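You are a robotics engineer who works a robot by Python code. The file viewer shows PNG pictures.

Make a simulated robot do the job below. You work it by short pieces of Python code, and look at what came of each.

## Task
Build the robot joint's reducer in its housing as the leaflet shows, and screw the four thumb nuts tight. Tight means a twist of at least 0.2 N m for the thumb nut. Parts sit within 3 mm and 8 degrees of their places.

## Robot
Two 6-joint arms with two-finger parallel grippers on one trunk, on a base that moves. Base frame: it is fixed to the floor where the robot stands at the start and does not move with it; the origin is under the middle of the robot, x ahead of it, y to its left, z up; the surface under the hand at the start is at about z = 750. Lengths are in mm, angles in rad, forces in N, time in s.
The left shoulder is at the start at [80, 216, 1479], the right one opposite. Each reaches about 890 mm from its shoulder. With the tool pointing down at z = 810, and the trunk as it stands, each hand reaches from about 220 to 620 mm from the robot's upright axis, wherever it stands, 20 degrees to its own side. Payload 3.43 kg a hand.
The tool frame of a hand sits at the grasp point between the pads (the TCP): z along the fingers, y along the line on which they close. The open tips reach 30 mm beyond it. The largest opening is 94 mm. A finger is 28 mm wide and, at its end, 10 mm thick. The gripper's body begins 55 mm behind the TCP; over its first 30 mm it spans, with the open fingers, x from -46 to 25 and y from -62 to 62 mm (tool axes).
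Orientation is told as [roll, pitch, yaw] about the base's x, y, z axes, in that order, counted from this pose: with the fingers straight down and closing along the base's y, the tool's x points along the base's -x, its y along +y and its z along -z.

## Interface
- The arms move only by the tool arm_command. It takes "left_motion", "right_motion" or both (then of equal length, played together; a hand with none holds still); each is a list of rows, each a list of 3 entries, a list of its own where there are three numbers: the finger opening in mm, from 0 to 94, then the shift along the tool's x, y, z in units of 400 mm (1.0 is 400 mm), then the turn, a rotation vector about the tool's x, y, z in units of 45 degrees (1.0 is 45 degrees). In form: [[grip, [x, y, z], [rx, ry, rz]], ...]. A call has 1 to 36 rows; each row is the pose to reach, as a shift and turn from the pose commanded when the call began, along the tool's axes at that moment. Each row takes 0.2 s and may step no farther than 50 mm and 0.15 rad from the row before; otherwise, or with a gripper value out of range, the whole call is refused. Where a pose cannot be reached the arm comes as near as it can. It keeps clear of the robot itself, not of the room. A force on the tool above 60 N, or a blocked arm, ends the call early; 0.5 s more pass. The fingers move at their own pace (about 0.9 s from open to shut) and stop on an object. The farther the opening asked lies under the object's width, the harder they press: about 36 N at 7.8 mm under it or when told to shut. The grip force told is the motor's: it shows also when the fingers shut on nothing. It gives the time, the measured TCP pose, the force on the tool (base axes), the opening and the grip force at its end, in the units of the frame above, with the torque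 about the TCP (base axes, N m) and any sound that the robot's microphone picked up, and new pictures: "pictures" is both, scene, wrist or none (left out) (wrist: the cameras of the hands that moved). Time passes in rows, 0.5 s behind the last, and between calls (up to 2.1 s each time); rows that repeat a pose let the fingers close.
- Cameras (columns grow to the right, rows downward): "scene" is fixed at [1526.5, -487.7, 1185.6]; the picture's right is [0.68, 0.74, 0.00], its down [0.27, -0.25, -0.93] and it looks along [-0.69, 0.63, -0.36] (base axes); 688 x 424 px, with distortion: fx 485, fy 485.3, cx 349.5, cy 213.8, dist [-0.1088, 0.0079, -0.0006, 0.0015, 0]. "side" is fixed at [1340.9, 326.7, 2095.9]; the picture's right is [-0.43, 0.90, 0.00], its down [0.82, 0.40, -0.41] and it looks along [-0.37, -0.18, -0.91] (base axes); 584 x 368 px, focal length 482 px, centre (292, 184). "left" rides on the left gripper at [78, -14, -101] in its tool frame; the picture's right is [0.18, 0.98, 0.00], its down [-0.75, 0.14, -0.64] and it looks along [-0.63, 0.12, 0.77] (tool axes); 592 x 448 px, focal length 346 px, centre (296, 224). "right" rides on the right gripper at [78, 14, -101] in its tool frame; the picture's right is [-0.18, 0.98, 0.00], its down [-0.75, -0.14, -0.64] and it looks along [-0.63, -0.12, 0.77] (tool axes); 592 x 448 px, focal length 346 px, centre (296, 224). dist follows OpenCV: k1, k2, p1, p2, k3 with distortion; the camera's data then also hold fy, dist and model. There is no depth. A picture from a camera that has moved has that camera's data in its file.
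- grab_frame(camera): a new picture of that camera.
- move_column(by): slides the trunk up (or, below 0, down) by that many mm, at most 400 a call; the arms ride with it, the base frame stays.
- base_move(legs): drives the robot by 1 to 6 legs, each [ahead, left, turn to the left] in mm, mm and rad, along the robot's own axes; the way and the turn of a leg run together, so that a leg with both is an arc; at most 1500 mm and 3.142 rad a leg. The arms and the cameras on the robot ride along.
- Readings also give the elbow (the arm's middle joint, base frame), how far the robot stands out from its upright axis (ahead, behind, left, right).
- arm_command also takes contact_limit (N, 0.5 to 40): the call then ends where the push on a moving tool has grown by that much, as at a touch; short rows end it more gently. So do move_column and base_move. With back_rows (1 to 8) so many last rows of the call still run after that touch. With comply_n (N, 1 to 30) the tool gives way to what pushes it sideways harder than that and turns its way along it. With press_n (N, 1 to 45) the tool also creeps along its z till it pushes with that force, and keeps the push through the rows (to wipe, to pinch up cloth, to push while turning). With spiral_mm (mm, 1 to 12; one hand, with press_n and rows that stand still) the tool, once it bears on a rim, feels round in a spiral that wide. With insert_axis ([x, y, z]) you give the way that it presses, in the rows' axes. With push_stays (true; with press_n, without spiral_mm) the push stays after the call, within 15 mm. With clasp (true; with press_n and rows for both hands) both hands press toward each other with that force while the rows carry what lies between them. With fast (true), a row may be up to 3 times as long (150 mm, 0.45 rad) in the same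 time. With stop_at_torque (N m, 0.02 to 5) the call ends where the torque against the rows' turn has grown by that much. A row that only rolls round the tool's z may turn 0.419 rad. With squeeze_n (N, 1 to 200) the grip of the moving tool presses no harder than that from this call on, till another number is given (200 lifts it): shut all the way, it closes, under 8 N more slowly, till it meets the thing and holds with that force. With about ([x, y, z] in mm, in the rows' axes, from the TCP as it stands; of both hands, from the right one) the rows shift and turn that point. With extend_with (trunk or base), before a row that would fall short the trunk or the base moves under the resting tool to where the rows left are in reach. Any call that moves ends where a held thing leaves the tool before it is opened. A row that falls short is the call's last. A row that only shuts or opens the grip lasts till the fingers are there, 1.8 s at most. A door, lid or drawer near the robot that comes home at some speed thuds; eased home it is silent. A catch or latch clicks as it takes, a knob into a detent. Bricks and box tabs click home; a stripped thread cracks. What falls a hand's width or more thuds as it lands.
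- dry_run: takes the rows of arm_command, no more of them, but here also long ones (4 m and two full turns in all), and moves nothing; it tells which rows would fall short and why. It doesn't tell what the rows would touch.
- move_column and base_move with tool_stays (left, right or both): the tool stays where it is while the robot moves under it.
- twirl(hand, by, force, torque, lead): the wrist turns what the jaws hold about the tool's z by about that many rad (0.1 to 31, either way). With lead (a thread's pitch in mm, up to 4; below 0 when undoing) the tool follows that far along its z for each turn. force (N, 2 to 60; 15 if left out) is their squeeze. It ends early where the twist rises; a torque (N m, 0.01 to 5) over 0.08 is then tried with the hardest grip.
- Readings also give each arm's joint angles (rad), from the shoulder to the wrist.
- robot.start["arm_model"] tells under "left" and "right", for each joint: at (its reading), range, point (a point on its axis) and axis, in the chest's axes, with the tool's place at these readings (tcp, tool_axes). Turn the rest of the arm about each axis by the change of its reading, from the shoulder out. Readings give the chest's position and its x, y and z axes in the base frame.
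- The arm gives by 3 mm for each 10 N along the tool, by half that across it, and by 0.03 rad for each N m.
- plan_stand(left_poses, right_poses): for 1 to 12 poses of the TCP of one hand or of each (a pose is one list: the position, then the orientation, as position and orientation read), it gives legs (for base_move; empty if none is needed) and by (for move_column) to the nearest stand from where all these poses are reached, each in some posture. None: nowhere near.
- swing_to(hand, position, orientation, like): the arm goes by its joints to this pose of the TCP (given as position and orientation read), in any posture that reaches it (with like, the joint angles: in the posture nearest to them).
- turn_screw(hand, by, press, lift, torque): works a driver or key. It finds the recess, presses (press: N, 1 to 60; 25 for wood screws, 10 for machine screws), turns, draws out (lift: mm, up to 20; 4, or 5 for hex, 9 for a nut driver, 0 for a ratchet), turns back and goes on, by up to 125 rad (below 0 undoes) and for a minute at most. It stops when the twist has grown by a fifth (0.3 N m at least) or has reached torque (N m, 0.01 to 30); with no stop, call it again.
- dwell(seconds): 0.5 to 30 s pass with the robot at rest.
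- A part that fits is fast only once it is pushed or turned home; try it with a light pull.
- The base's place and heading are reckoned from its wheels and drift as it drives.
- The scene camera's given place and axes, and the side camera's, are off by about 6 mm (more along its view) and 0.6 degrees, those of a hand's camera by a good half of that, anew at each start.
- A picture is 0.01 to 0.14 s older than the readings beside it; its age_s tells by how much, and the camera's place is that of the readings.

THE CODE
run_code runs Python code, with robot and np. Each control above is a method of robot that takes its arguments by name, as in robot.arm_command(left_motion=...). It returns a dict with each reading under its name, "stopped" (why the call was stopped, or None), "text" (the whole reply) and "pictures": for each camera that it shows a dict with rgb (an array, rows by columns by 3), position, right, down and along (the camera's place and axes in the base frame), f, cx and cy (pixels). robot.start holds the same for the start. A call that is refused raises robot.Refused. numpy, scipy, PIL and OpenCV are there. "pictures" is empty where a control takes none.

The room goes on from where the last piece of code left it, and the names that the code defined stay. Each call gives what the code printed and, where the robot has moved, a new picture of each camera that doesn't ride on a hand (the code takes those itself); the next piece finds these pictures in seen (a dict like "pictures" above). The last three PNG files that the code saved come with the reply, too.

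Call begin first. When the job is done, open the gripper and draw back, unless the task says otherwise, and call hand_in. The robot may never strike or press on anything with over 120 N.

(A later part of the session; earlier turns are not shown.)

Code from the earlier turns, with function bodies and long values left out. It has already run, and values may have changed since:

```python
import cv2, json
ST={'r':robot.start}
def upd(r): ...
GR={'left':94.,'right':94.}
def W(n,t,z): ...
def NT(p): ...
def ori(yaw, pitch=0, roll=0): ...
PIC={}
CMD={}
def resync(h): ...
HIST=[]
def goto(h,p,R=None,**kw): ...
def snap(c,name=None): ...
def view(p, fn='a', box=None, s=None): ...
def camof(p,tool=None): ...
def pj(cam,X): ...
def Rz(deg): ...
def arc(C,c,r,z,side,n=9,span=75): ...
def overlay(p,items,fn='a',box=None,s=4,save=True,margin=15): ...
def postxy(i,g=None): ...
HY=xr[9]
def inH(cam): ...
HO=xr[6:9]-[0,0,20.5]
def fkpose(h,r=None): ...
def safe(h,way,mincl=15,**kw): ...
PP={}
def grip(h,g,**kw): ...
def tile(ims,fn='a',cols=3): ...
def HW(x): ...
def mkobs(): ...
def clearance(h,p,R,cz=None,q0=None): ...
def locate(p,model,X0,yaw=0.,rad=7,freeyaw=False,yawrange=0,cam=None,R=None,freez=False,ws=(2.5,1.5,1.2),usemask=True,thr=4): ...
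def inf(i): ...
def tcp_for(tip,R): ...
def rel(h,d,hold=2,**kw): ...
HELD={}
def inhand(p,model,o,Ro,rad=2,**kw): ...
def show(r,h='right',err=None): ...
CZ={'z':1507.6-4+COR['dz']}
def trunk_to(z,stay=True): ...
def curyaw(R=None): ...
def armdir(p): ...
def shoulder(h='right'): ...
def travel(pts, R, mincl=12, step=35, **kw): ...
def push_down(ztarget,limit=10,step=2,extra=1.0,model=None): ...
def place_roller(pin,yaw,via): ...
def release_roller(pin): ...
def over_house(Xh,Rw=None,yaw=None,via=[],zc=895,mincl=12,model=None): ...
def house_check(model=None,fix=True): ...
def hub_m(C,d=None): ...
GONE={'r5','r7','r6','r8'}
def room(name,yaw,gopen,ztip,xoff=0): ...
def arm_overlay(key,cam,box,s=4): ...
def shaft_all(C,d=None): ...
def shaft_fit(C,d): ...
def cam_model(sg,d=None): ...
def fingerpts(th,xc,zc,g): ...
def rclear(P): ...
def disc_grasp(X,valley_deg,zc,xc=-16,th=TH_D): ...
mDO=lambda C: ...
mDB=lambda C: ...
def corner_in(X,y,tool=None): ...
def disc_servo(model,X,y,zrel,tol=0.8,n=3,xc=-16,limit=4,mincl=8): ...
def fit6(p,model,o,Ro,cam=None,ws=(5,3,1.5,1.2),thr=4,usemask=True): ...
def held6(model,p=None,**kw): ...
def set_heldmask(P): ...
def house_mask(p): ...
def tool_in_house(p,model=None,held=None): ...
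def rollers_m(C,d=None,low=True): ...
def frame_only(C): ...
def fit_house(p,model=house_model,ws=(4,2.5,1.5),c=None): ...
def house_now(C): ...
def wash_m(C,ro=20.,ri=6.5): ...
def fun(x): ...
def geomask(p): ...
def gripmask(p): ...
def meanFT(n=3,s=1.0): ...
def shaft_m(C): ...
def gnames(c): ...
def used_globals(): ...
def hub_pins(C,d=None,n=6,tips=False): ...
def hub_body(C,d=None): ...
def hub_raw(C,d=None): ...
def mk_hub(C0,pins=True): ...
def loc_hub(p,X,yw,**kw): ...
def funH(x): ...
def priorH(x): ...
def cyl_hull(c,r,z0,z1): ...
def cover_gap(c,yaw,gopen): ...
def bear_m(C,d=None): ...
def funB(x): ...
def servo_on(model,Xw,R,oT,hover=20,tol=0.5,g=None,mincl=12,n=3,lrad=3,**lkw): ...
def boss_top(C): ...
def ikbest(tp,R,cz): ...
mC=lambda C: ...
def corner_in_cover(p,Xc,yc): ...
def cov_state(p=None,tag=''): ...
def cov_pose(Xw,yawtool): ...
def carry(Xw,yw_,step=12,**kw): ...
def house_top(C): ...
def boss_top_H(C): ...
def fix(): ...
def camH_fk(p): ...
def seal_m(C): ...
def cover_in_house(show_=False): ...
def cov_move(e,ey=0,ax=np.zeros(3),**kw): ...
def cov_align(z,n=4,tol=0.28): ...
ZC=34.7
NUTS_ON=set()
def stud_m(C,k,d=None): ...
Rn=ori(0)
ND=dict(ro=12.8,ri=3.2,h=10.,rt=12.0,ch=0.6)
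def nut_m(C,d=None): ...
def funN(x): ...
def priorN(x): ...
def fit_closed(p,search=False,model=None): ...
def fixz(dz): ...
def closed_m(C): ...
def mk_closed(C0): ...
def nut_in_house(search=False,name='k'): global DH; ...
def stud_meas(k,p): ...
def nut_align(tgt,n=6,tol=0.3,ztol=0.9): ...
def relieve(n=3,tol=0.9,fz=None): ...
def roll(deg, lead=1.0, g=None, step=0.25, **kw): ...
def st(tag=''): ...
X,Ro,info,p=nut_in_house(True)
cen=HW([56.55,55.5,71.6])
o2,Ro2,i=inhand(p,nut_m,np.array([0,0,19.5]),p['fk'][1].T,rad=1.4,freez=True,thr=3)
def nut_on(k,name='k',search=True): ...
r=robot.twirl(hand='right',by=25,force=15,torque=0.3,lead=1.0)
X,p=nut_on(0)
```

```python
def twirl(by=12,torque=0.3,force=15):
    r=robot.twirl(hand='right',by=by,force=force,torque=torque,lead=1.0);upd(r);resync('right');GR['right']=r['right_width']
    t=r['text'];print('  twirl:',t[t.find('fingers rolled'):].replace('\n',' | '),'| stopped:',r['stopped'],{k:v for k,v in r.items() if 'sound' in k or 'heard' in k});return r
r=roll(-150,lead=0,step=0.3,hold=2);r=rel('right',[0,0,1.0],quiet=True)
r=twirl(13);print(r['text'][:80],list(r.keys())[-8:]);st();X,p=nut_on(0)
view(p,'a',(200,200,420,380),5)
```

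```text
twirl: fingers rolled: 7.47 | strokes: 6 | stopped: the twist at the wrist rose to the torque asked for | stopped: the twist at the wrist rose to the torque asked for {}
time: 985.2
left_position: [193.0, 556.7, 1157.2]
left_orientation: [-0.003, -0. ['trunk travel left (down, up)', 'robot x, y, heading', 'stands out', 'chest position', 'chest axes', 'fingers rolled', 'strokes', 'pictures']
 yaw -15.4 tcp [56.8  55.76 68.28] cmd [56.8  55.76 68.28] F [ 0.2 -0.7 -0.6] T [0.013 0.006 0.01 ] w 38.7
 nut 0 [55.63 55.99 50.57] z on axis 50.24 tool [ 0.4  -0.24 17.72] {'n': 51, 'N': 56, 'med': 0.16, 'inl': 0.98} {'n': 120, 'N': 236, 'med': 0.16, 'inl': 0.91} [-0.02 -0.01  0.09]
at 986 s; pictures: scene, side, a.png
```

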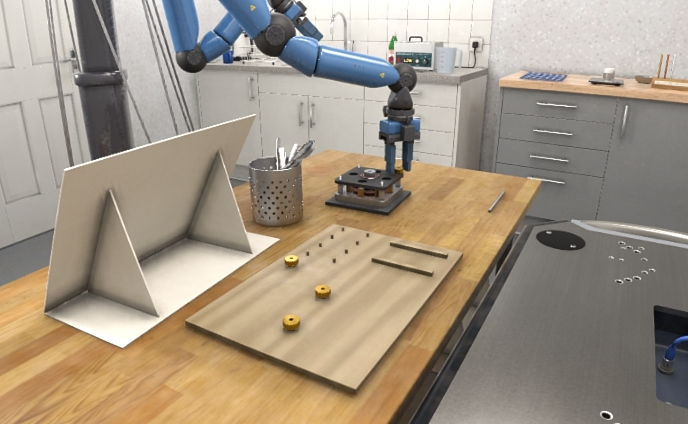

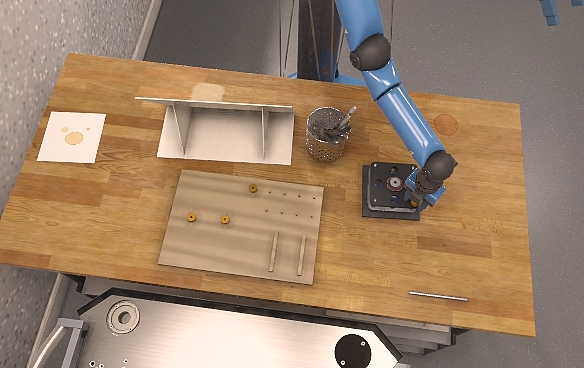

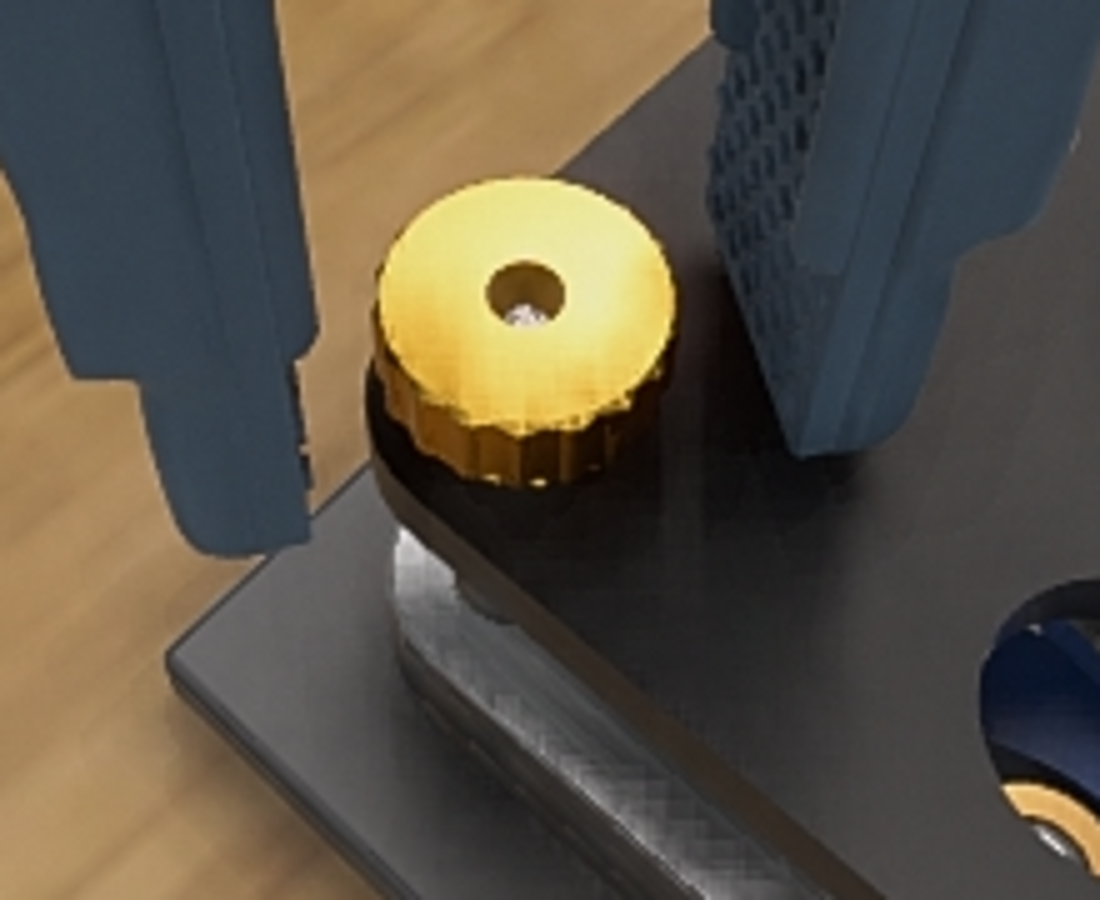

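```python
def torque_check(target=0.32,maxdeg=14,dstep=0.6):
    r=grip('right',0,squeeze_n=200);Fb,T0_=meanFT(2,0.6);y0=curyaw(fkpose('right')[1]);print('  gripped',r['right_width'],r['right_grasp_force'],Fb.round(1),T0_.round(3));log=[]
    for j in range(int(maxdeg/dstep)):
        r=roll(dstep,lead=1,step=0.006,hold=1);Fb,Tb=meanFT(2,0.5);log.append((round(y0-curyaw(fkpose('right')[1]),1),round(float(Tb[2]),3)))
        if Tb[2]>target: break
    print('  deg,Tz',log);Fb,Tb=meanFT(4,0.5);print('  held',Tb.round(3),Fb.round(1))
    r=grip('right',38);return Tb[2]
torque_check()
```

```text
gripped 24.0 36.1 [-0.6 -0.3  1.4] [-0.028  0.038  0.035]
  deg,Tz [(np.float64(0.6), 0.13), (np.float64(0.9), 0.095), (np.float64(1.9), 0.14), (np.float64(2.3), 0.115), (np.float64(2.8), 0.1), (np.float64(3.3), 0.145), (np.float64(4.2), 0.1), (np.float64(4.6), 0.12), (np.float64(5.1), 0.08), (np.float64(6.2), 0.13), (np.float64(6.6), 0.1), (np.float64(7.0), 0.1), (np.float64(7.5), 0.11), (np.float64(8.5), 0.11), (np.float64(8.8), 0.12), (np.float64(9.4), 0.13), (np.float64(10.3), 0.07), (np.float64(10.6), 0.11), (np.float64(11.4), 0.095), (np.float64(11.9), 0.115), (np.float64(12.5), 0.095), (np.float64(13.3), 0.12), (np.float64(13.6), 0.12)]
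  held [-0.009 -0.002  0.085] [ 0.  -1.   0.2]
at 1031 s; pictures: scene, side
```

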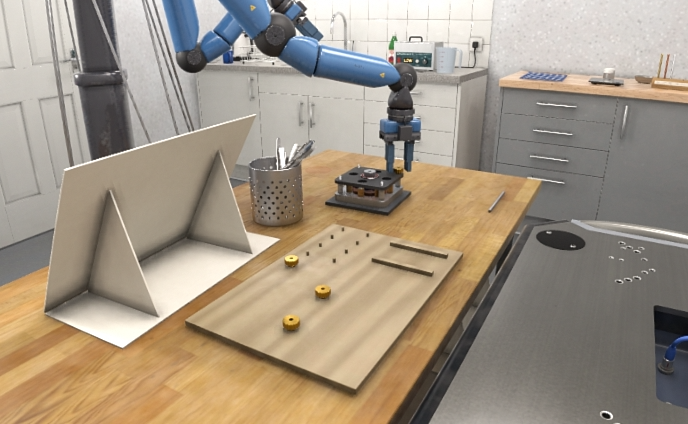

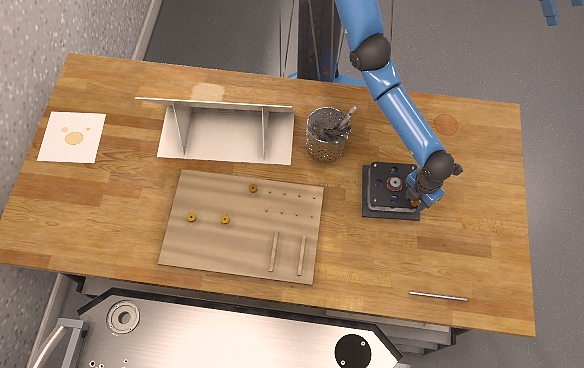

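```python
pA=PIC['k'];yA=curyaw(pA['fk'][1])
r=roll(curyaw(fkpose('right')[1])-yA,lead=0,step=0.1,hold=2)
X,pB=nut_on(0,'k2');print(yA,curyaw(pB['fk'][1]))
def knurl(p,X=None,z=-4.5):
    cam=p['cmH'];X=locate(p,nut_m,[*postxy(0),50.3] if X is None else X,rad=2,cam=cam,thr=3)[0]
    a0=np.arctan2(cam[0][1]-X[1],cam[0][0]-X[0]);A=a0+np.radians(np.arange(-65,65.1,0.25));zz=np.arange(2,-13,-0.08)
    P=np.stack([X[0]+12.5*np.cos(A)[None]+0*zz[:,None],X[1]+12.5*np.sin(A)[None]+0*zz[:,None],X[2]+zz[:,None]+0*A[None]],-1)
    q=pj(cam,P).astype(np.float32)-0.5;return cv2.remap(p['rgb'],q[...,0],q[...,1],cv2.INTER_CUBIC),np.degrees(a0)
ia,a0=knurl(pA);ib,b0=knurl(pB);print(a0,b0)
tile([cv2.resize(ia,None,fx=2,fy=2),cv2.resize(ib,None,fx=2,fy=2)],'a',1)
```

```text
nut 0 [55.75 55.84 50.2 ] z on axis 50.15 tool [ 0.18 -0.84 18.81] {'n': 51, 'N': 56, 'med': 0.12, 'inl': 0.98} {'n': 121, 'N': 236, 'med': 0.18, 'inl': 0.9} [-0.02  0.09  0.13]
-15.42072174740751 -15.846467599387482
130.01948453565282 129.3059249822728
at 1032 s; pictures: scene, side, a.png
```

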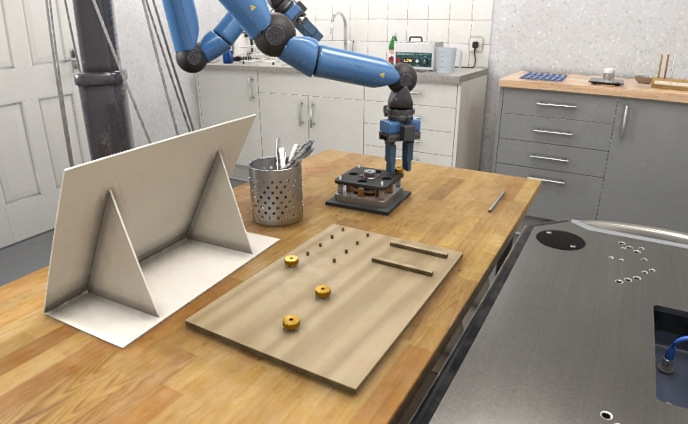

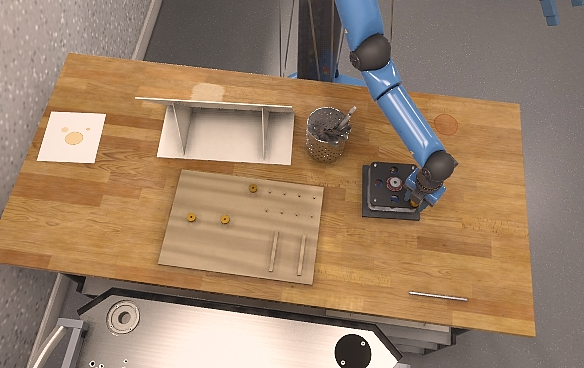

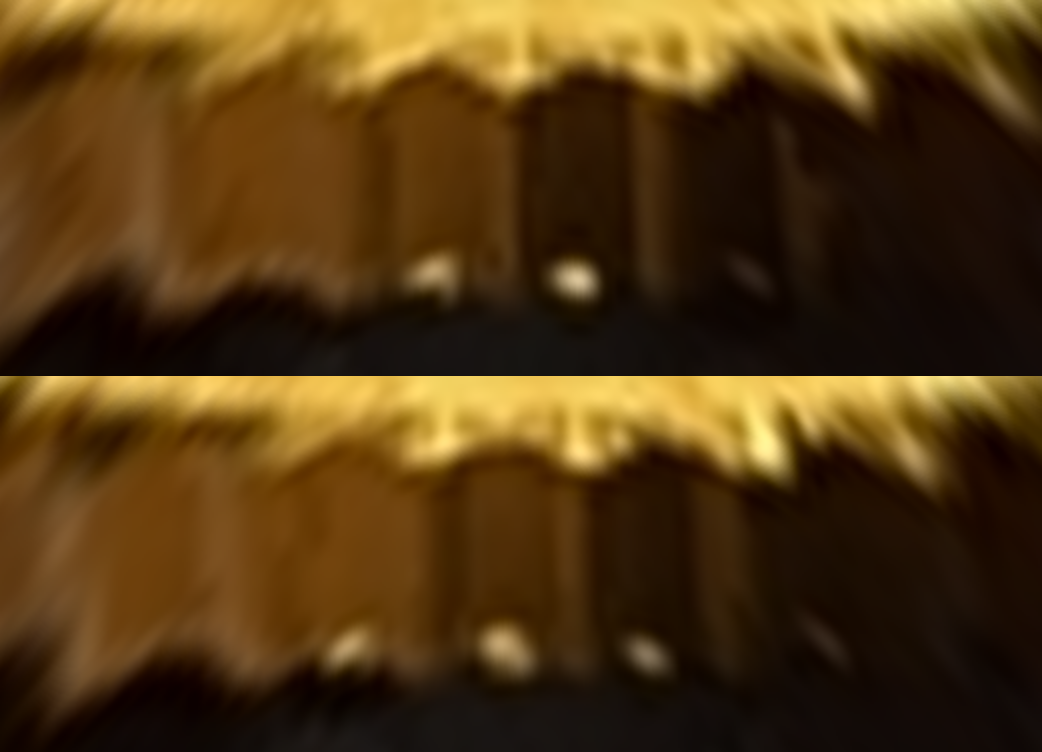

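```python
r=roll(-90,lead=0,step=0.3,hold=2)
def tighten(target=0.3,dstep=5,nmax=24,step=0.03):
    r=grip('right',0,squeeze_n=200);Fb,T0_=meanFT(2,0.6);y0=curyaw(fkpose('right')[1]);print('  gripped',r['right_width'],r['right_grasp_force'],Fb.round(1),T0_.round(3));log=[]
    for j in range(nmax):
        r=roll(dstep,lead=0.5,step=step,hold=0,stop_at_torque=0.45);t1=r['right_wrist_torque'][2];Fb,Tb=meanFT(2,0.5)
        log.append((round(float((y0-curyaw(fkpose('right')[1])+20)%360-20),1),t1,round(float(Tb[2]),2),round(float(Fb[2]),1),bool(r['stopped'])))
        if Tb[2]>target or r['stopped']: break
    print('  deg,T end,T held,Fz,stop',log);Fb,Tb=meanFT(4,0.5);print('  held',Tb.round(3),Fb.round(1));return Tb[2]
tighten()
```

```text
gripped 24.3 36.0 [ 0.4 -0.7 -0. ] [-0.024 -0.006 -0.01 ]
  deg,T end,T held,Fz,stop [(4.7, 0.04, 0.04, -0.2, False), (9.7, 0.1, 0.09, -0.2, False), (14.7, 0.32, 0.13, 0.0, False), (19.9, 0.37, 0.13, -0.0, False), (24.5, 0.34, 0.15, -1.4, False), (29.7, 0.29, 0.13, 0.2, False), (34.9, 0.19, 0.14, -0.3, False), (39.7, 0.13, 0.09, 0.3, False), (44.7, 0.07, 0.08, 0.0, False), (49.7, 0.14, 0.06, -0.7, False), (54.9, 0.29, 0.14, -1.0, False), (59.8, 0.16, 0.13, 2.5, False), (64.8, 0.32, 0.14, 1.4, False), (69.8, 0.27, 0.14, 0.9, False), (74.7, 0.22, 0.11, 0.6, False), (79.8, 0.06, 0.07, -2.5, False), (84.9, 0.04, -0.04, 0.1, False), (89.8, 0.19, 0.13, -0.1, False), (94.7, 0.32, 0.15, 0.0, False), (99.8, 0.16, 0.13, 3.4, False), (104.6, 0.32, 0.14, 2.6, False), (109.9, 0.23, 0.12, 0.8, False), (115.0, 0.15, 0.12, 1.1, False), (119.9, 0.12, 0.08, 0.6, False)]
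  held [ 0.002 -0.028  0.075] [-0.8 -0.2  0.9]
at 1087 s; pictures: scene, side
```

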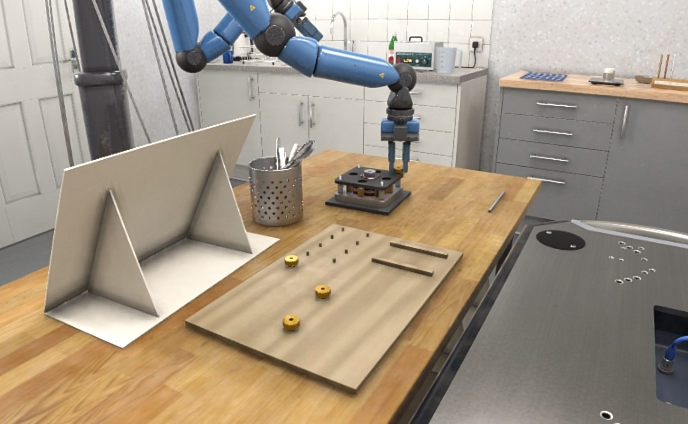

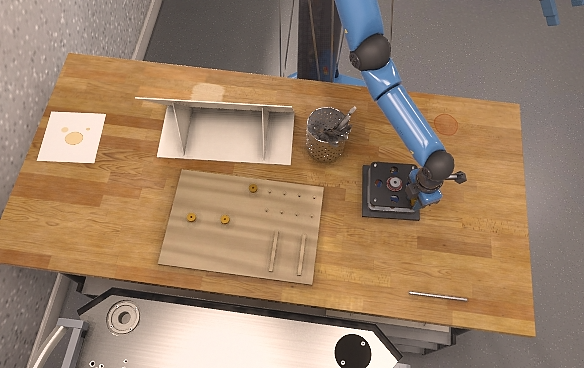

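```python
print([(h_[2]['right_width'],h_[2]['right_grasp_force'],h_[2]['right_wrist_torque'][2]) for h_ in HIST[-24:]])
print([(h_[2]['right_width'],h_[2]['right_wrist_torque'][2]) for h_ in HIST[-50:-26]])
print(HIST[-1][2]['text'][-400:])
p=snap('right','k3');view(p,'a',(240,210,380,330),7)
```

```text
[(24.2, 36.3, 0.04), (23.9, 36.2, 0.1), (24.0, 35.9, 0.32), (23.7, 36.5, 0.37), (23.7, 36.6, 0.34), (24.2, 36.2, 0.29), (24.3, 36.6, 0.19), (24.3, 35.6, 0.13), (24.1, 36.2, 0.07), (24.2, 36.3, 0.14), (24.2, 36.2, 0.29), (24.0, 35.5, 0.16), (24.1, 35.4, 0.32), (24.2, 35.4, 0.27), (24.3, 35.7, 0.22), (24.2, 36.0, 0.06), (23.6, 36.1, 0.04), (23.8, 36.0, 0.19), (24.0, 35.8, 0.32), (24.0, 35.6, 0.16), (24.5, 36.1, 0.32), (24.3, 35.9, 0.23), (24.3, 36.0, 0.15), (24.0, 35.6, 0.12)]
[(37.8, 0.0), (23.9, 0.13), (23.9, 0.14), (24.0, 0.26), (24.0, 0.2), (24.0, 0.2), (24.0, 0.21), (24.0, 0.27), (24.0, 0.18), (24.0, 0.19), (24.0, 0.26), (24.0, 0.15), (24.0, 0.2), (24.0, 0.2), (24.0, 0.2), (24.0, 0.13), (24.0, 0.22), (24.0, 0.22), (24.0, 0.15), (24.0, 0.15), (24.0, 0.18), (24.0, 0.26), (24.0, 0.28), (24.0, 0.16)]
.15, 0.527, 0.0, 0.829, -0.002, -1.353, 1.81]
right_elbow: [557.7, 163.9, 1159.5]
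right joints allow a turn about the tool's z of: [1.047, -4.712]
trunk travel left (down, up): [-786.0, 54.0]
robot x, y, heading: [212.1, -4.3, 1.161]
stands out: [657.0, 370.0, 340.0, 345.0]
chest position: [214.1, -4.8, 1454.8]
chest axes: [[0.3958, 0.9183, -0.0001], [-0.9183, 0.3958, -0.0001], [0.0, 0.0001, 1.0]]
at 1087 s; pictures: a.png
```

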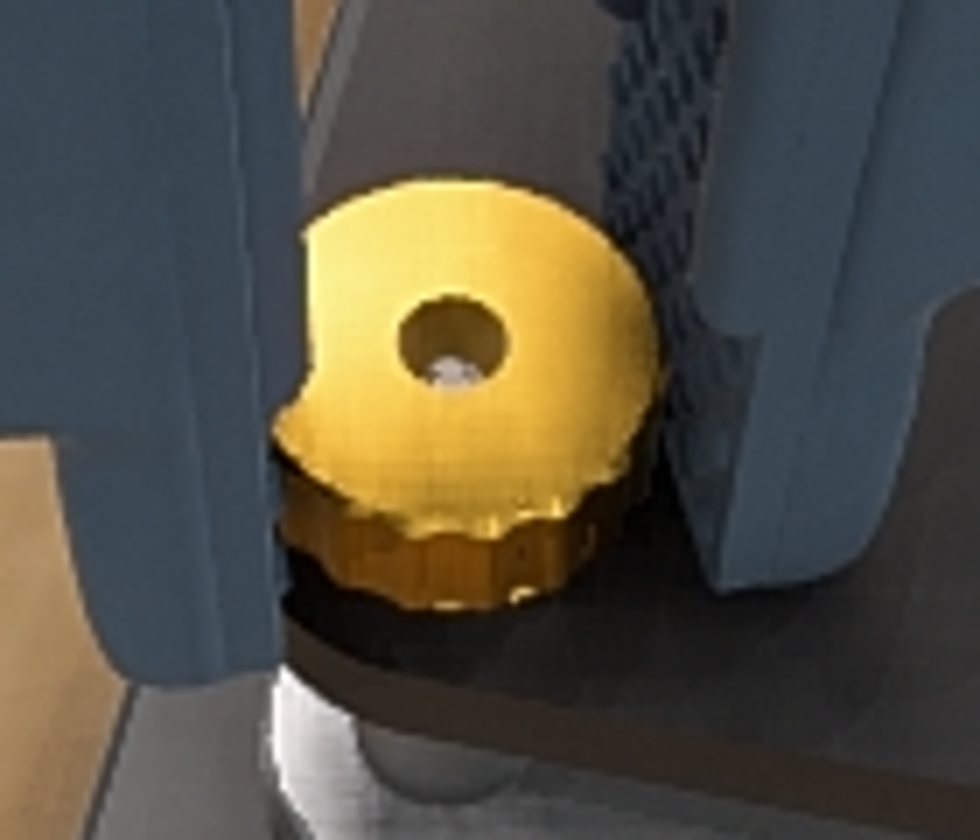

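```python
def knurl(p,k,z=50.3):
    cam=p['cmH'];X=locate(p,nut_m,[*postxy(k),z],rad=2,cam=cam,thr=3)[0]
    a0=np.degrees(np.arctan2(cam[0][1]-X[1],cam[0][0]-X[0]));A=np.radians(round(a0/10)*10+np.arange(-55,55.1,0.25));zz=np.arange(2,-13,-0.1)
    if 'A0' in p: A=p['A0']
    P=np.stack([X[0]+12.5*np.cos(A)[None]+0*zz[:,None],X[1]+12.5*np.sin(A)[None]+0*zz[:,None],X[2]+zz[:,None]+0*A[None]],-1)
    q=pj(cam,P).astype(np.float32)-0.5;return cv2.remap(p['rgb'],q[...,0],q[...,1],cv2.INTER_CUBIC),A
def knurl_phase(im,A):
    g=np.log(im.astype(float).sum(2)+20);w=np.hanning(len(A));g=g-(g*w).sum(1,keepdims=True)/w.sum()
    return (g*w*np.exp(-18j*A)[None]).sum(1)
def twist_test(k,T_=0.3,deg=20,step=0.03):
    if ST['r']['right_width']<30: grip('right',38)
    y0=curyaw(fkpose('right')[1]);X,pa=nut_on(k,'ka');ia,A=knurl(pa,k)
    r=grip('right',0,squeeze_n=200);w0=r['right_width'];t0=r['right_wrist_torque'][2]
    r=roll(deg,lead=0.3,step=step,hold=0,stop_at_torque=T_);y1=curyaw(fkpose('right')[1])
    print('  width',w0,'->',r['right_width'],'T',t0,'->',r['right_wrist_torque'][2],'rolled',round((y0-y1+180)%360-180,1),'|',r['stopped'])
    grip('right',38);roll(-((y0-y1+180)%360-180),lead=0,step=0.1,hold=2)
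    X,pb=nut_on(k,'kb');pb['A0']=A;ib,_=knurl(pb,k)
    za,zb=knurl_phase(ia,A),knurl_phase(ib,A);c=(zb*np.conj(za)).sum();d=np.degrees(np.angle(c))/18
    print('  nut turned clockwise by',round(d,1),'deg (mod 20), match',round(abs(c)/np.sqrt((abs(za)**2).sum()*(abs(zb)**2).sum()),2))
    return np.vstack([ia,ib]),d
grip('right',38);r=roll(-30,lead=0,step=0.3,hold=2);st()
im1,d=twist_test(0,0.3);im2,d=twist_test(0,0.3)
tile([im1,im2],'a',2)
```

```text
yaw -16.0 tcp [56.39 56.25 68.33] cmd [56.8  55.76 68.08] F [-0.4 -0.3 -0.2] T [0.   0.   0.02] w 38.2
 nut 0 [55.63 55.97 50.36] z on axis 50.05 tool [-0.02 -0.4  17.95] {'n': 53, 'N': 56, 'med': 0.18, 'inl': 0.98} {'n': 125, 'N': 236, 'med': 0.16, 'inl': 0.84} [-0.01 -0.01  0.12]
right NT [812.6 176.  848.6] rpy [ -0.1  -0.2 -25.6] F(H) [-0.  -0.1  1.3] Tq [-0.04, 0.04, -0.08] w 23.9 g 36.5 {'stopped': 'stopped in row 7 (right hand'}
  width 23.9 -> 23.9 T 0.01 -> -0.08 rolled 9.7 | stopped in row 7 (right hand): the torque grew by the amount asked; the commanded pose is now the measured one
 nut 0 [55.68 55.97 50.31] z on axis 50.05 tool [ 0.88 -0.61 17.53] {'n': 52, 'N': 56, 'med': 0.13, 'inl': 1.0} {'n': 125, 'N': 236, 'med': 0.2, 'inl': 0.9} [-0.02  0.01  0.19]
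  nut turned clockwise by 0.8 deg (mod 20), match 0.97
 nut 0 [55.7  55.96 50.3 ] z on axis 50.07 tool [ 0.86 -0.61 17.56] {'n': 52, 'N': 56, 'med': 0.13, 'inl': 1.0} {'n': 122, 'N': 236, 'med': 0.2, 'inl': 0.89} [-0.02  0.02  0.18]
right NT [814.7 175.4 849.3] rpy [  0.   -0.4 -26.6] F(H) [-0.6 -0.5  1.5] Tq [-0.04, 0.01, -0.05] w 23.8 g 36.0 {'stopped': 'stopped in row 7 (right hand'}
  width 24.1 -> 23.8 T -0.04 -> -0.05 rolled 10.4 | stopped in row 7 (right hand): the torque grew by the amount asked; the commanded pose is now the measured one
 nut 0 [55.76 55.82 50.09] z on axis 50.07 tool [ 0.02  0.06 16.94] {'n': 50, 'N': 56, 'med': 0.18, 'inl': 1.0} {'n': 126, 'N': 236, 'med': 0.17, 'inl': 0.88} [ 0.07 -0.02  0.19]
  nut turned clockwise by 0.5 deg (mod 20), match 0.97
at 1100 s; pictures: scene, side, a.png
```

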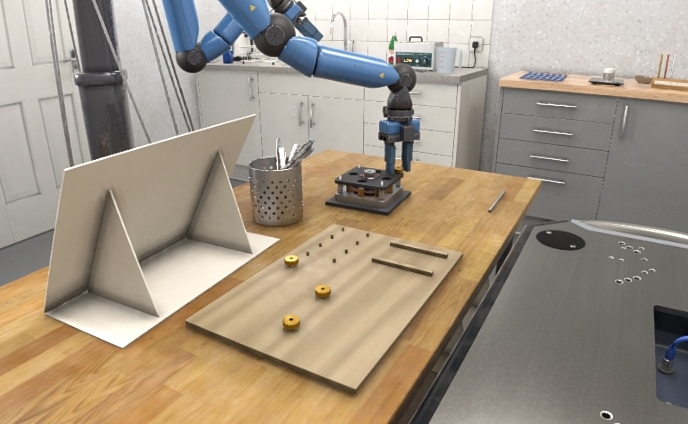

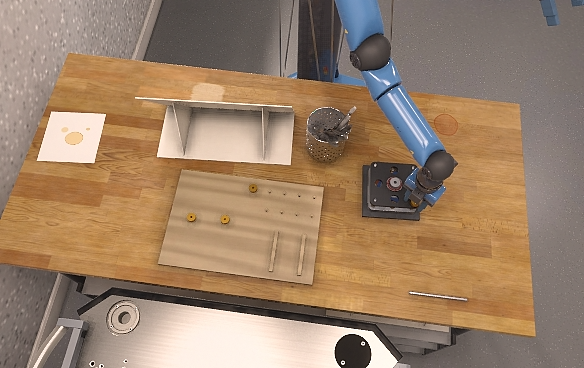

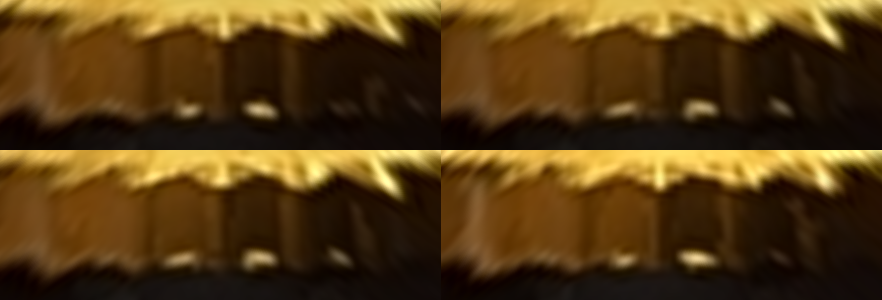

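```python
from collections import Counter
print(Counter(k for h_ in HIST for k in h_[2].keys()))
print([(h_[2]['time'],l) for h_ in HIST for l in h_[2]['text'].split('\n') if any(w in l.lower() for w in('sound','heard','crack','click','thud','micro'))])
_upd=upd
def upd(r):
    for l in r.get('text','').split('\n'):
        if any(w in l.lower() for w in('sound','heard','crack','click','thud','micro')): print('!!SOUND',l)
    return _upd(r)
NUTS_ON.add(0)
r=rel('right',[0,0,30],step=6,contact_limit=5)
Rl=ori(-68,40);tp=HW([56,56,45])+Rz(-68)@[-45,0,0]+[0,0,8]-Rl@[14,0,30]
print(clearance('right',tp,Rl))
r=travel([tp+[0,0,45]],Rl,g=70,step=20);r=safe('right',[(tp,Rl)],step=10,hold=2,contact_limit=4,quiet=True)
p=snap('right','side0');view(p,'a',(150,130,470,370),4)
```

```text
Counter({'stopped': 453, 'text': 453, 'time': 453, 'left_position': 453, 'left_orientation': 453, 'left_contact_force': 453, 'left_wrist_torque': 453, 'left_width': 453, 'left_grasp_force': 453, 'left_joint angles': 453, 'left_elbow': 453, 'right_position': 453, 'right_orientation': 453, 'right_contact_force': 453, 'right_wrist_torque': 453, 'right_width': 453, 'right_grasp_force': 453, 'right_joint angles': 453, 'right_elbow': 453, 'trunk travel left (down, up)': 453, 'robot x, y, heading': 453, 'stands out': 453, 'chest position': 453, 'chest axes': 453, 'pictures': 453, "right joints allow a turn about the tool's z of": 451, 'left_mean force': 328, 'right_mean force': 328, 'stopped in row 6 (right hand)': 5, 'stopped in row 9 (right hand)': 4, 'stopped in row 5 (right hand)': 3, 'stopped in row 7 (right hand)': 3, "left joints allow a turn about the tool's z of": 2, 'stopped in row 10 (right hand)': 1, 'stopped in row 11 (right hand)': 1, 'stopped in row 13 (right hand)': 1, 'stopped in row 4 (right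 hand)': 1, 'stopped in row 8 (right hand)': 1})
[]
right NT [811.4 174.6 877.9] rpy [ -0.2  -0.4 -15.7] F(H) [-0.2 -0.3 -0.1] Tq [-0.01, 0.0, 0.01] w 37.9 g 0.0 {}
(np.float64(74.2), {'upper': 273, 'fore': 233, 'wrist': 253, 'hand': 212, 'cam': 383}, array([-0.083,  0.876,  0.   ,  0.218, -0.426, -1.515,  2.523]))
ikerr 54.2 worst {'upper': 180, 'fore': 153, 'wrist': 229, 'hand': 189, 'cam': 279} q [-0.08  0.93  0.    0.22 -0.43 -1.6   2.5 ]
Traceback (most recent call last):
  File "code183", line 13, in <module>
    r=travel([tp+[0,0,45]],Rl,g=70,step=20);r=safe('right',[(tp,Rl)],step=10,hold=2,contact_limit=4,quiet=True)
  File "code56", line 19, in travel
    if me>1 or cl<mincl: check('right',way);raise RuntimeError('unsafe')
                                            ^^^^^^^^^^^^^^^^^^^^^^^^^^^^
RuntimeError: unsafe
at 1102 s; pictures: scene, side
```

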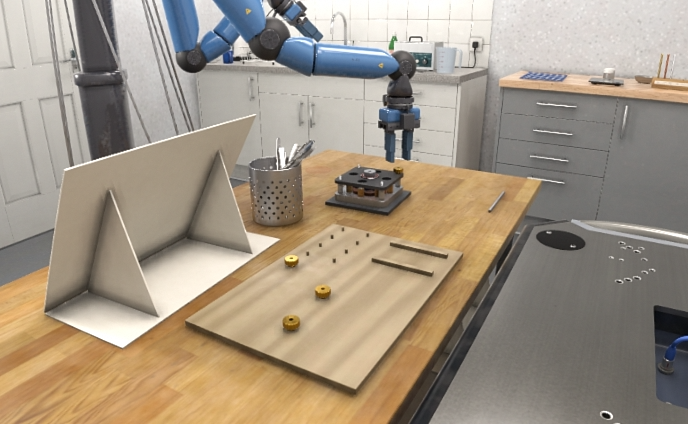

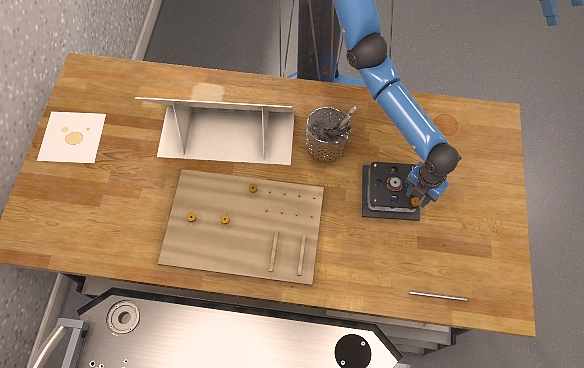

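```python
Rl=ori(HY+10,45);tp=HW([25,72,57])-Rl@[14,0,30]
print(clearance('right',tp,Rl))
r=travel([CMD['right'][0]+[0,0,15],tp+[0,0,35]],Rl,g=80,step=20);r=safe('right',[(tp,Rl)],step=10,hold=2,contact_limit=4,quiet=True)
p=snap('right','side0');view(p,'a',(150,130,470,370),4)
```

```text
(np.float64(0.0), {'upper': 140, 'fore': 72, 'wrist': 122, 'hand': 118, 'cam': 143}, array([-0.121,  0.077,  0.   ,  1.354, -0.644, -0.902,  0.999]))
at 1107 s; pictures: scene, side, a.png
```

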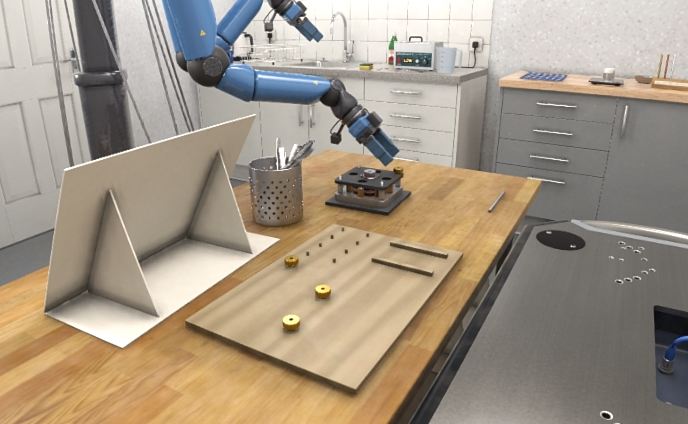

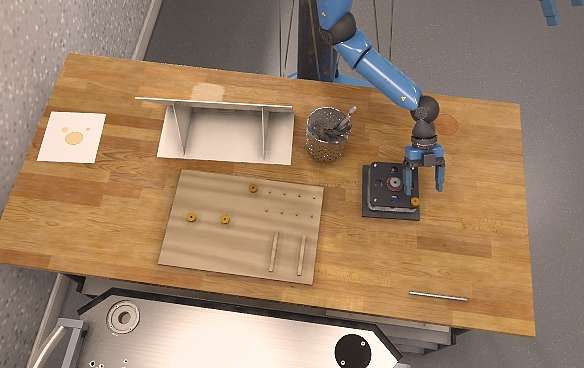

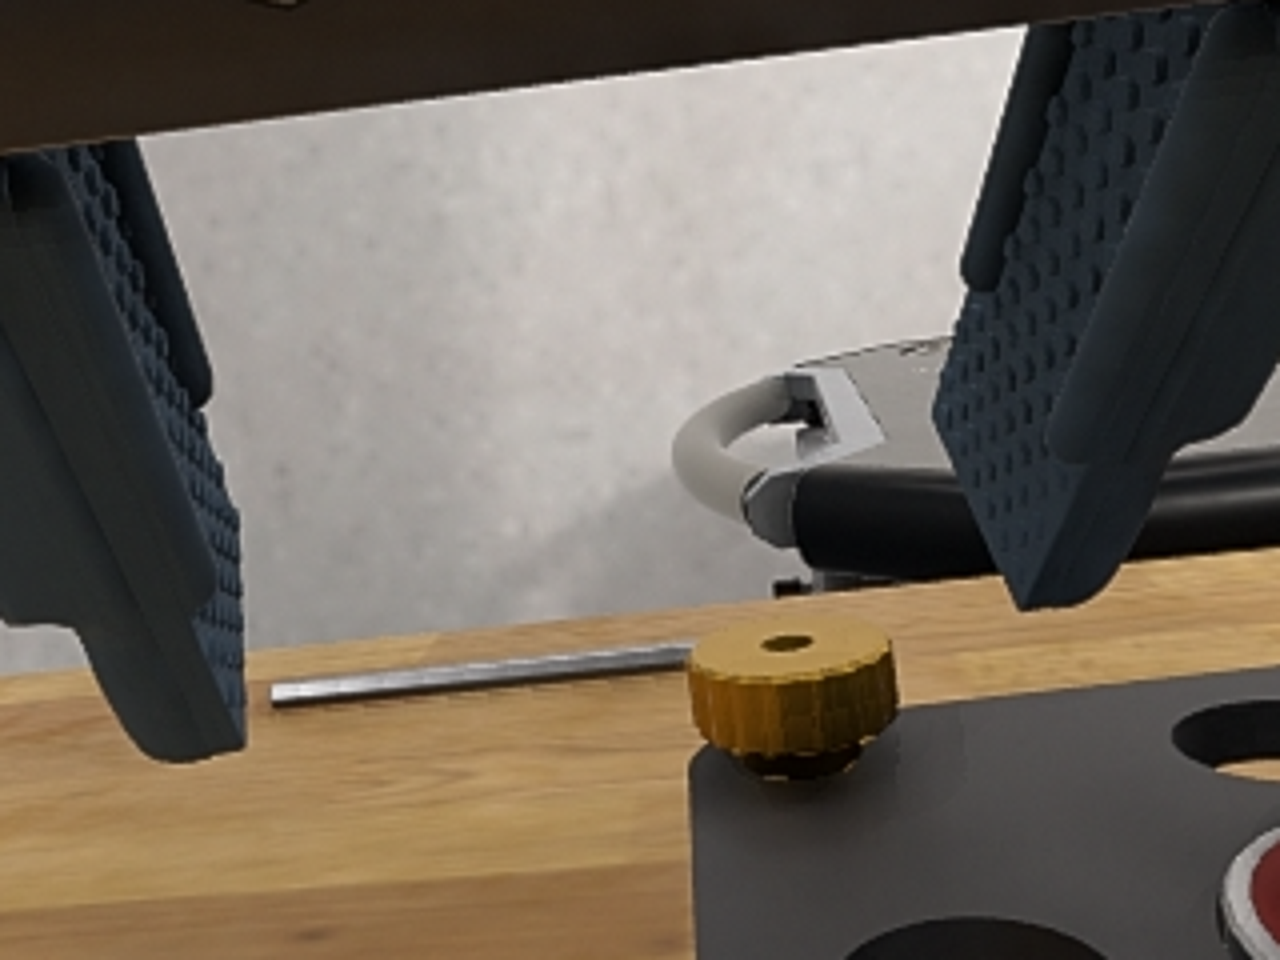

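```python
m=mk_closed(inH(camof(p))[0]);tpH,RtH,cm,info=fit_closed(p,True,m);print(inf(info),info['d'].round(1),info['a'].round(2))
X,y,i=locate(p,nut_m,[56.1,55.8,50],rad=1.4,cam=cm,freez=True,thr=3);print(X.round(2),inf(i))
overlay(p,[(cm,*m(0))]+i['items']+[(cm,*arc(cm[0],np.array([56.1,55.8]),8,ZC,'near',11,85))],'a',s=12,box=(305,270,395,340))
```

```text
{'n': 99, 'N': 223, 'med': 0.18, 'inl': 0.96} [ 0.  -0.9  0.4] [0.04 0.21 0.34]
[55.68 55.64 49.51] {'n': 48, 'N': 56, 'med': 0.19, 'inl': 0.92}
at 1107 s; pictures: a.png
```

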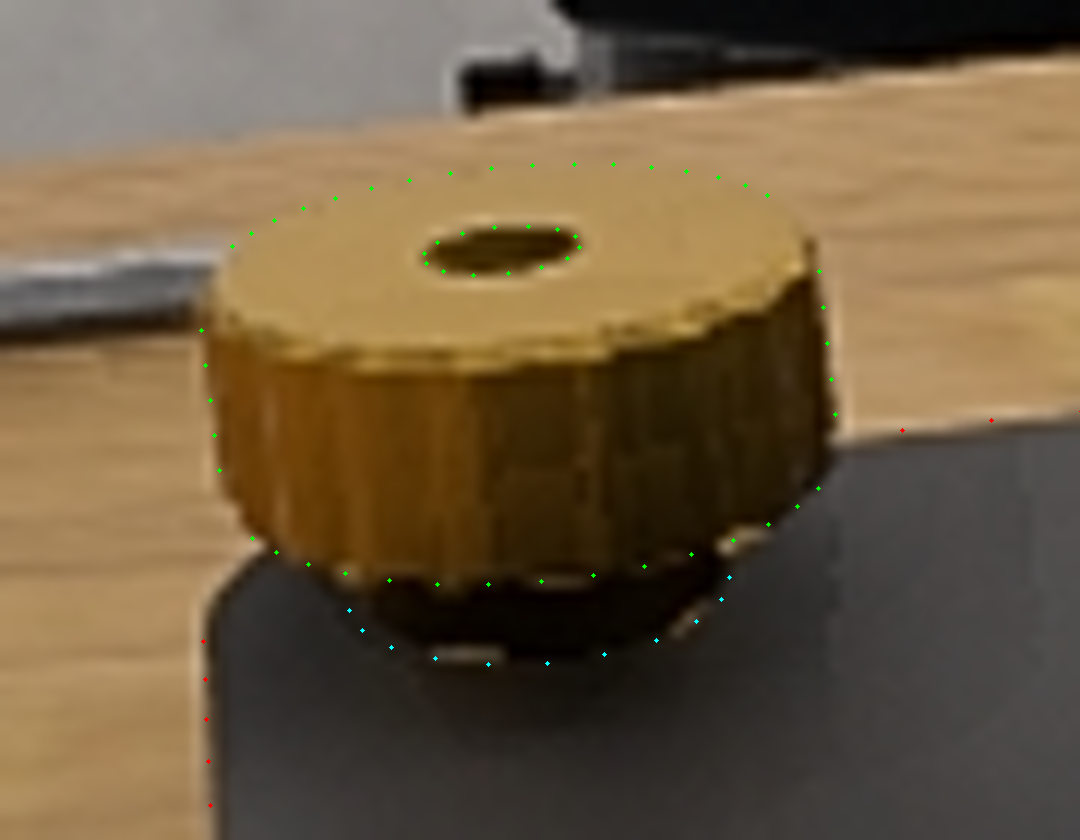

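```python
NH=15.0
for k in (1,2,3):
    tp=HW([*postxy(k),68]);print(k,round(armdir(tp)),[(yw_,min(c.values()),min(c,key=c.get),float(e)) for yw_ in (150,100,70,50,30,0,-40,-80,-110) for e,c,q in [clearance('right',tp,ori(yw_),1455,np.array([0.15,0.5,0,0.9,0,-1.4,np.radians(armdir(tp)-yw_)]))]])
for nm in ('n3','n2','n1'):
    for tz in (767,790,820):
        tp=tcp_for([*PP[nm][:2],tz],Rn)
        print(nm,tz,[(cz,float(b[0]),min(b[1].values()),float(b[2][3].round(2))) for cz in {'n3':(1470,1450,1430,1410,1400),'n2':(1400,1380,1360,1345,1335),'n1':(1507,1500)}[nm] for b in [clearance('right',tp,Rn,cz,np.array([1,0.6,0,0.9,0,-1.4,0]))]])
```

```text
1 67 [(150, 91, 'fore', 0.0), (100, 66, 'cam', 0.0), (70, 83, 'cam', 0.0), (50, 91, 'fore', 0.0), (30, 91, 'fore', 0.0), (0, 91, 'fore', 0.0), (-40, 91, 'fore', 0.0), (-80, 91, 'fore', 0.0), (-110, 89, 'fore', 19.2)]
2 54 [(150, 31, 'hand', 0.0), (100, 0, 'cam', 0.0), (70, 0, 'cam', 0.0), (50, 8, 'cam', 0.0), (30, 30, 'cam', 0.0), (0, 30, 'hand', 0.0), (-40, 27, 'hand', 0.0), (-80, 33, 'hand', 0.0), (-110, 44, 'hand', 0.0)]
3 47 [(150, 90, 'fore', 0.0), (100, 84, 'cam', 0.0), (70, 58, 'cam', 0.0), (50, 57, 'cam', 0.0), (30, 74, 'cam', 0.0), (0, 90, 'fore', 0.0), (-40, 90, 'fore', 0.0), (-80, 90, 'fore', 0.0), (-110, 90, 'fore', 0.0)]
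n3 767 [(1470, 28.2, 88, 0.22), (1450, 16.6, 84, 0.22), (1430, 5.4, 79, 0.22), (1410, 0.0, 45, 0.49), (1400, 0.0, 32, 0.6)]
n3 790 [(1470, 14.9, 102, 0.22), (1450, 3.8, 97, 0.22), (1430, 0.0, 59, 0.52), (1410, 0.0, 35, 0.7), (1400, 0.0, 25, 0.77)]
n3 820 [(1470, 0.0, 105, 0.37), (1450, 0.0, 71, 0.62), (1430, 0.0, 50, 0.77), (1410, 0.0, 33, 0.88), (1400, 0.0, 25, 0.92)]
n2 767 [(1400, 24.8, 71, 0.22), (1380, 15.1, 66, 0.22), (1360, 5.9, 63, 0.22), (1345, 0.0, 51, 0.32), (1335, 0.0, 30, 0.48)]
n2 790 [(1400, 13.7, 84, 0.22), (1380, 4.5, 80, 0.22), (1360, 0.0, 51, 0.46), (1345, 0.0, 31, 0.6), (1335, 0.0, 20, 0.66)]
n2 820 [(1400, 0.1, 102, 0.22), (1380, 0.0, 61, 0.56), (1360, 0.0, 41, 0.69), (1345, 0.0, 26, 0.77), (1335, 0.0, 17, 0.82)]
n1 767 [(1507, 0.0, 5, 0.81), (1500, 0.0, 1, 0.86)]
n1 790 [(1507, 0.0, 12, 0.97), (1500, 0.0, 8, 1.01)]
n1 820 [(1507, 0.0, 25, 1.13), (1500, 0.0, 21, 1.16)]
at 1107 s; pictures: none, as the robot has not moved
```

```python
def grab_nut(nm,R_,mincl=12,hover=14):
    p=snap('right','g0');X,y,i=locate(p,nut_m,np.r_[PP[nm][:2],778],rad=6,freez=True,thr=3);print(nm,NT(X).round(1),inf(i));assert i['inl']>0.7 and i['n']>40
    o,Ro,i,p=servo_on(nut_m,X,R_,np.array([0,-0.3,19.]),hover=hover,tol=0.3,g=40,n=5,mincl=mincl)
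    im0=overlay(p,i['items'],s=5,margin=25,save=False)
    r=grip('right',0,squeeze_n=200);show(r);assert 23<r['right_width']<26
    r=rel('right',[0,0,10],step=3,contact_limit=8,quiet=True);assert not r['stopped'];GONE.add(nm)
    p=snap('right','k');o2,Ro2,i=inhand(p,nut_m,o,Ro,rad=1.4,freez=True,thr=3);print('  free',o2.round(2),inf(i))
    o3,Ro3,i=inhand(p,nut_m,np.r_[o2[:2],0.5*(o[2]+o2[2])],Ro,rad=0,thr=3);print('  in hand',o3.round(2),inf(i));HELD.update(o=o3,R=Ro)
    set_heldmask([cyl_hull([0,0],13.2,0,-10.5)])
    tile([im0,overlay(p,i['items'],s=5,margin=25,save=False)],'a',2)
r=safe('right',[(CMD['right'][0]+[0,0,45],None)],step=15,quiet=True)
r=travel([W(850,60,905)],ori(10),g=40)
r=travel([W(900,-60,890),W(925,-250,860),tcp_for([*PP['n3'][:2],822],Rn)],Rn,g=40,mincl=15)
trunk_to(CZ['z']-30,stay=False);trunk_to(1410)
grab_nut('n3',Rn)
```

```text
trunk 1424.2 1425.0 None [ 920.  -360.1  822. ]
trunk 1410.4 1410.7 None [ 920.1 -360.1  822.8]
n3 [ 917.3 -360.7  779.3] {'n': 53, 'N': 56, 'med': 0.17, 'inl': 1.0}
 hover [ 917.8 -360.5  779.2] {'n': 50, 'N': 56, 'med': 0.18, 'inl': 0.98}
 o [ 0.96  0.5  19.78] {'n': 54, 'N': 56, 'med': 0.19, 'inl': 0.91}
 o [ 0.26 -0.21 19.29] {'n': 52, 'N': 56, 'med': 0.2, 'inl': 0.98}
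right NT [ 917.3 -360.1  797.7] rpy [-0.1  0.1  0. ] F(H) [-0.2 -0.1 -0.2] Tq [0.01, 0.01, 0.02] w 24.2 g 36.1 {}
  free [-0.1  -0.21 19.83] {'n': 37, 'N': 56, 'med': 0.22, 'inl': 0.92}
  in hand [ 0.06 -0.16 19.56] {'n': 37, 'N': 56, 'med': 0.19, 'inl': 0.92}
at 1120 s; pictures: scene, side, a.png
```

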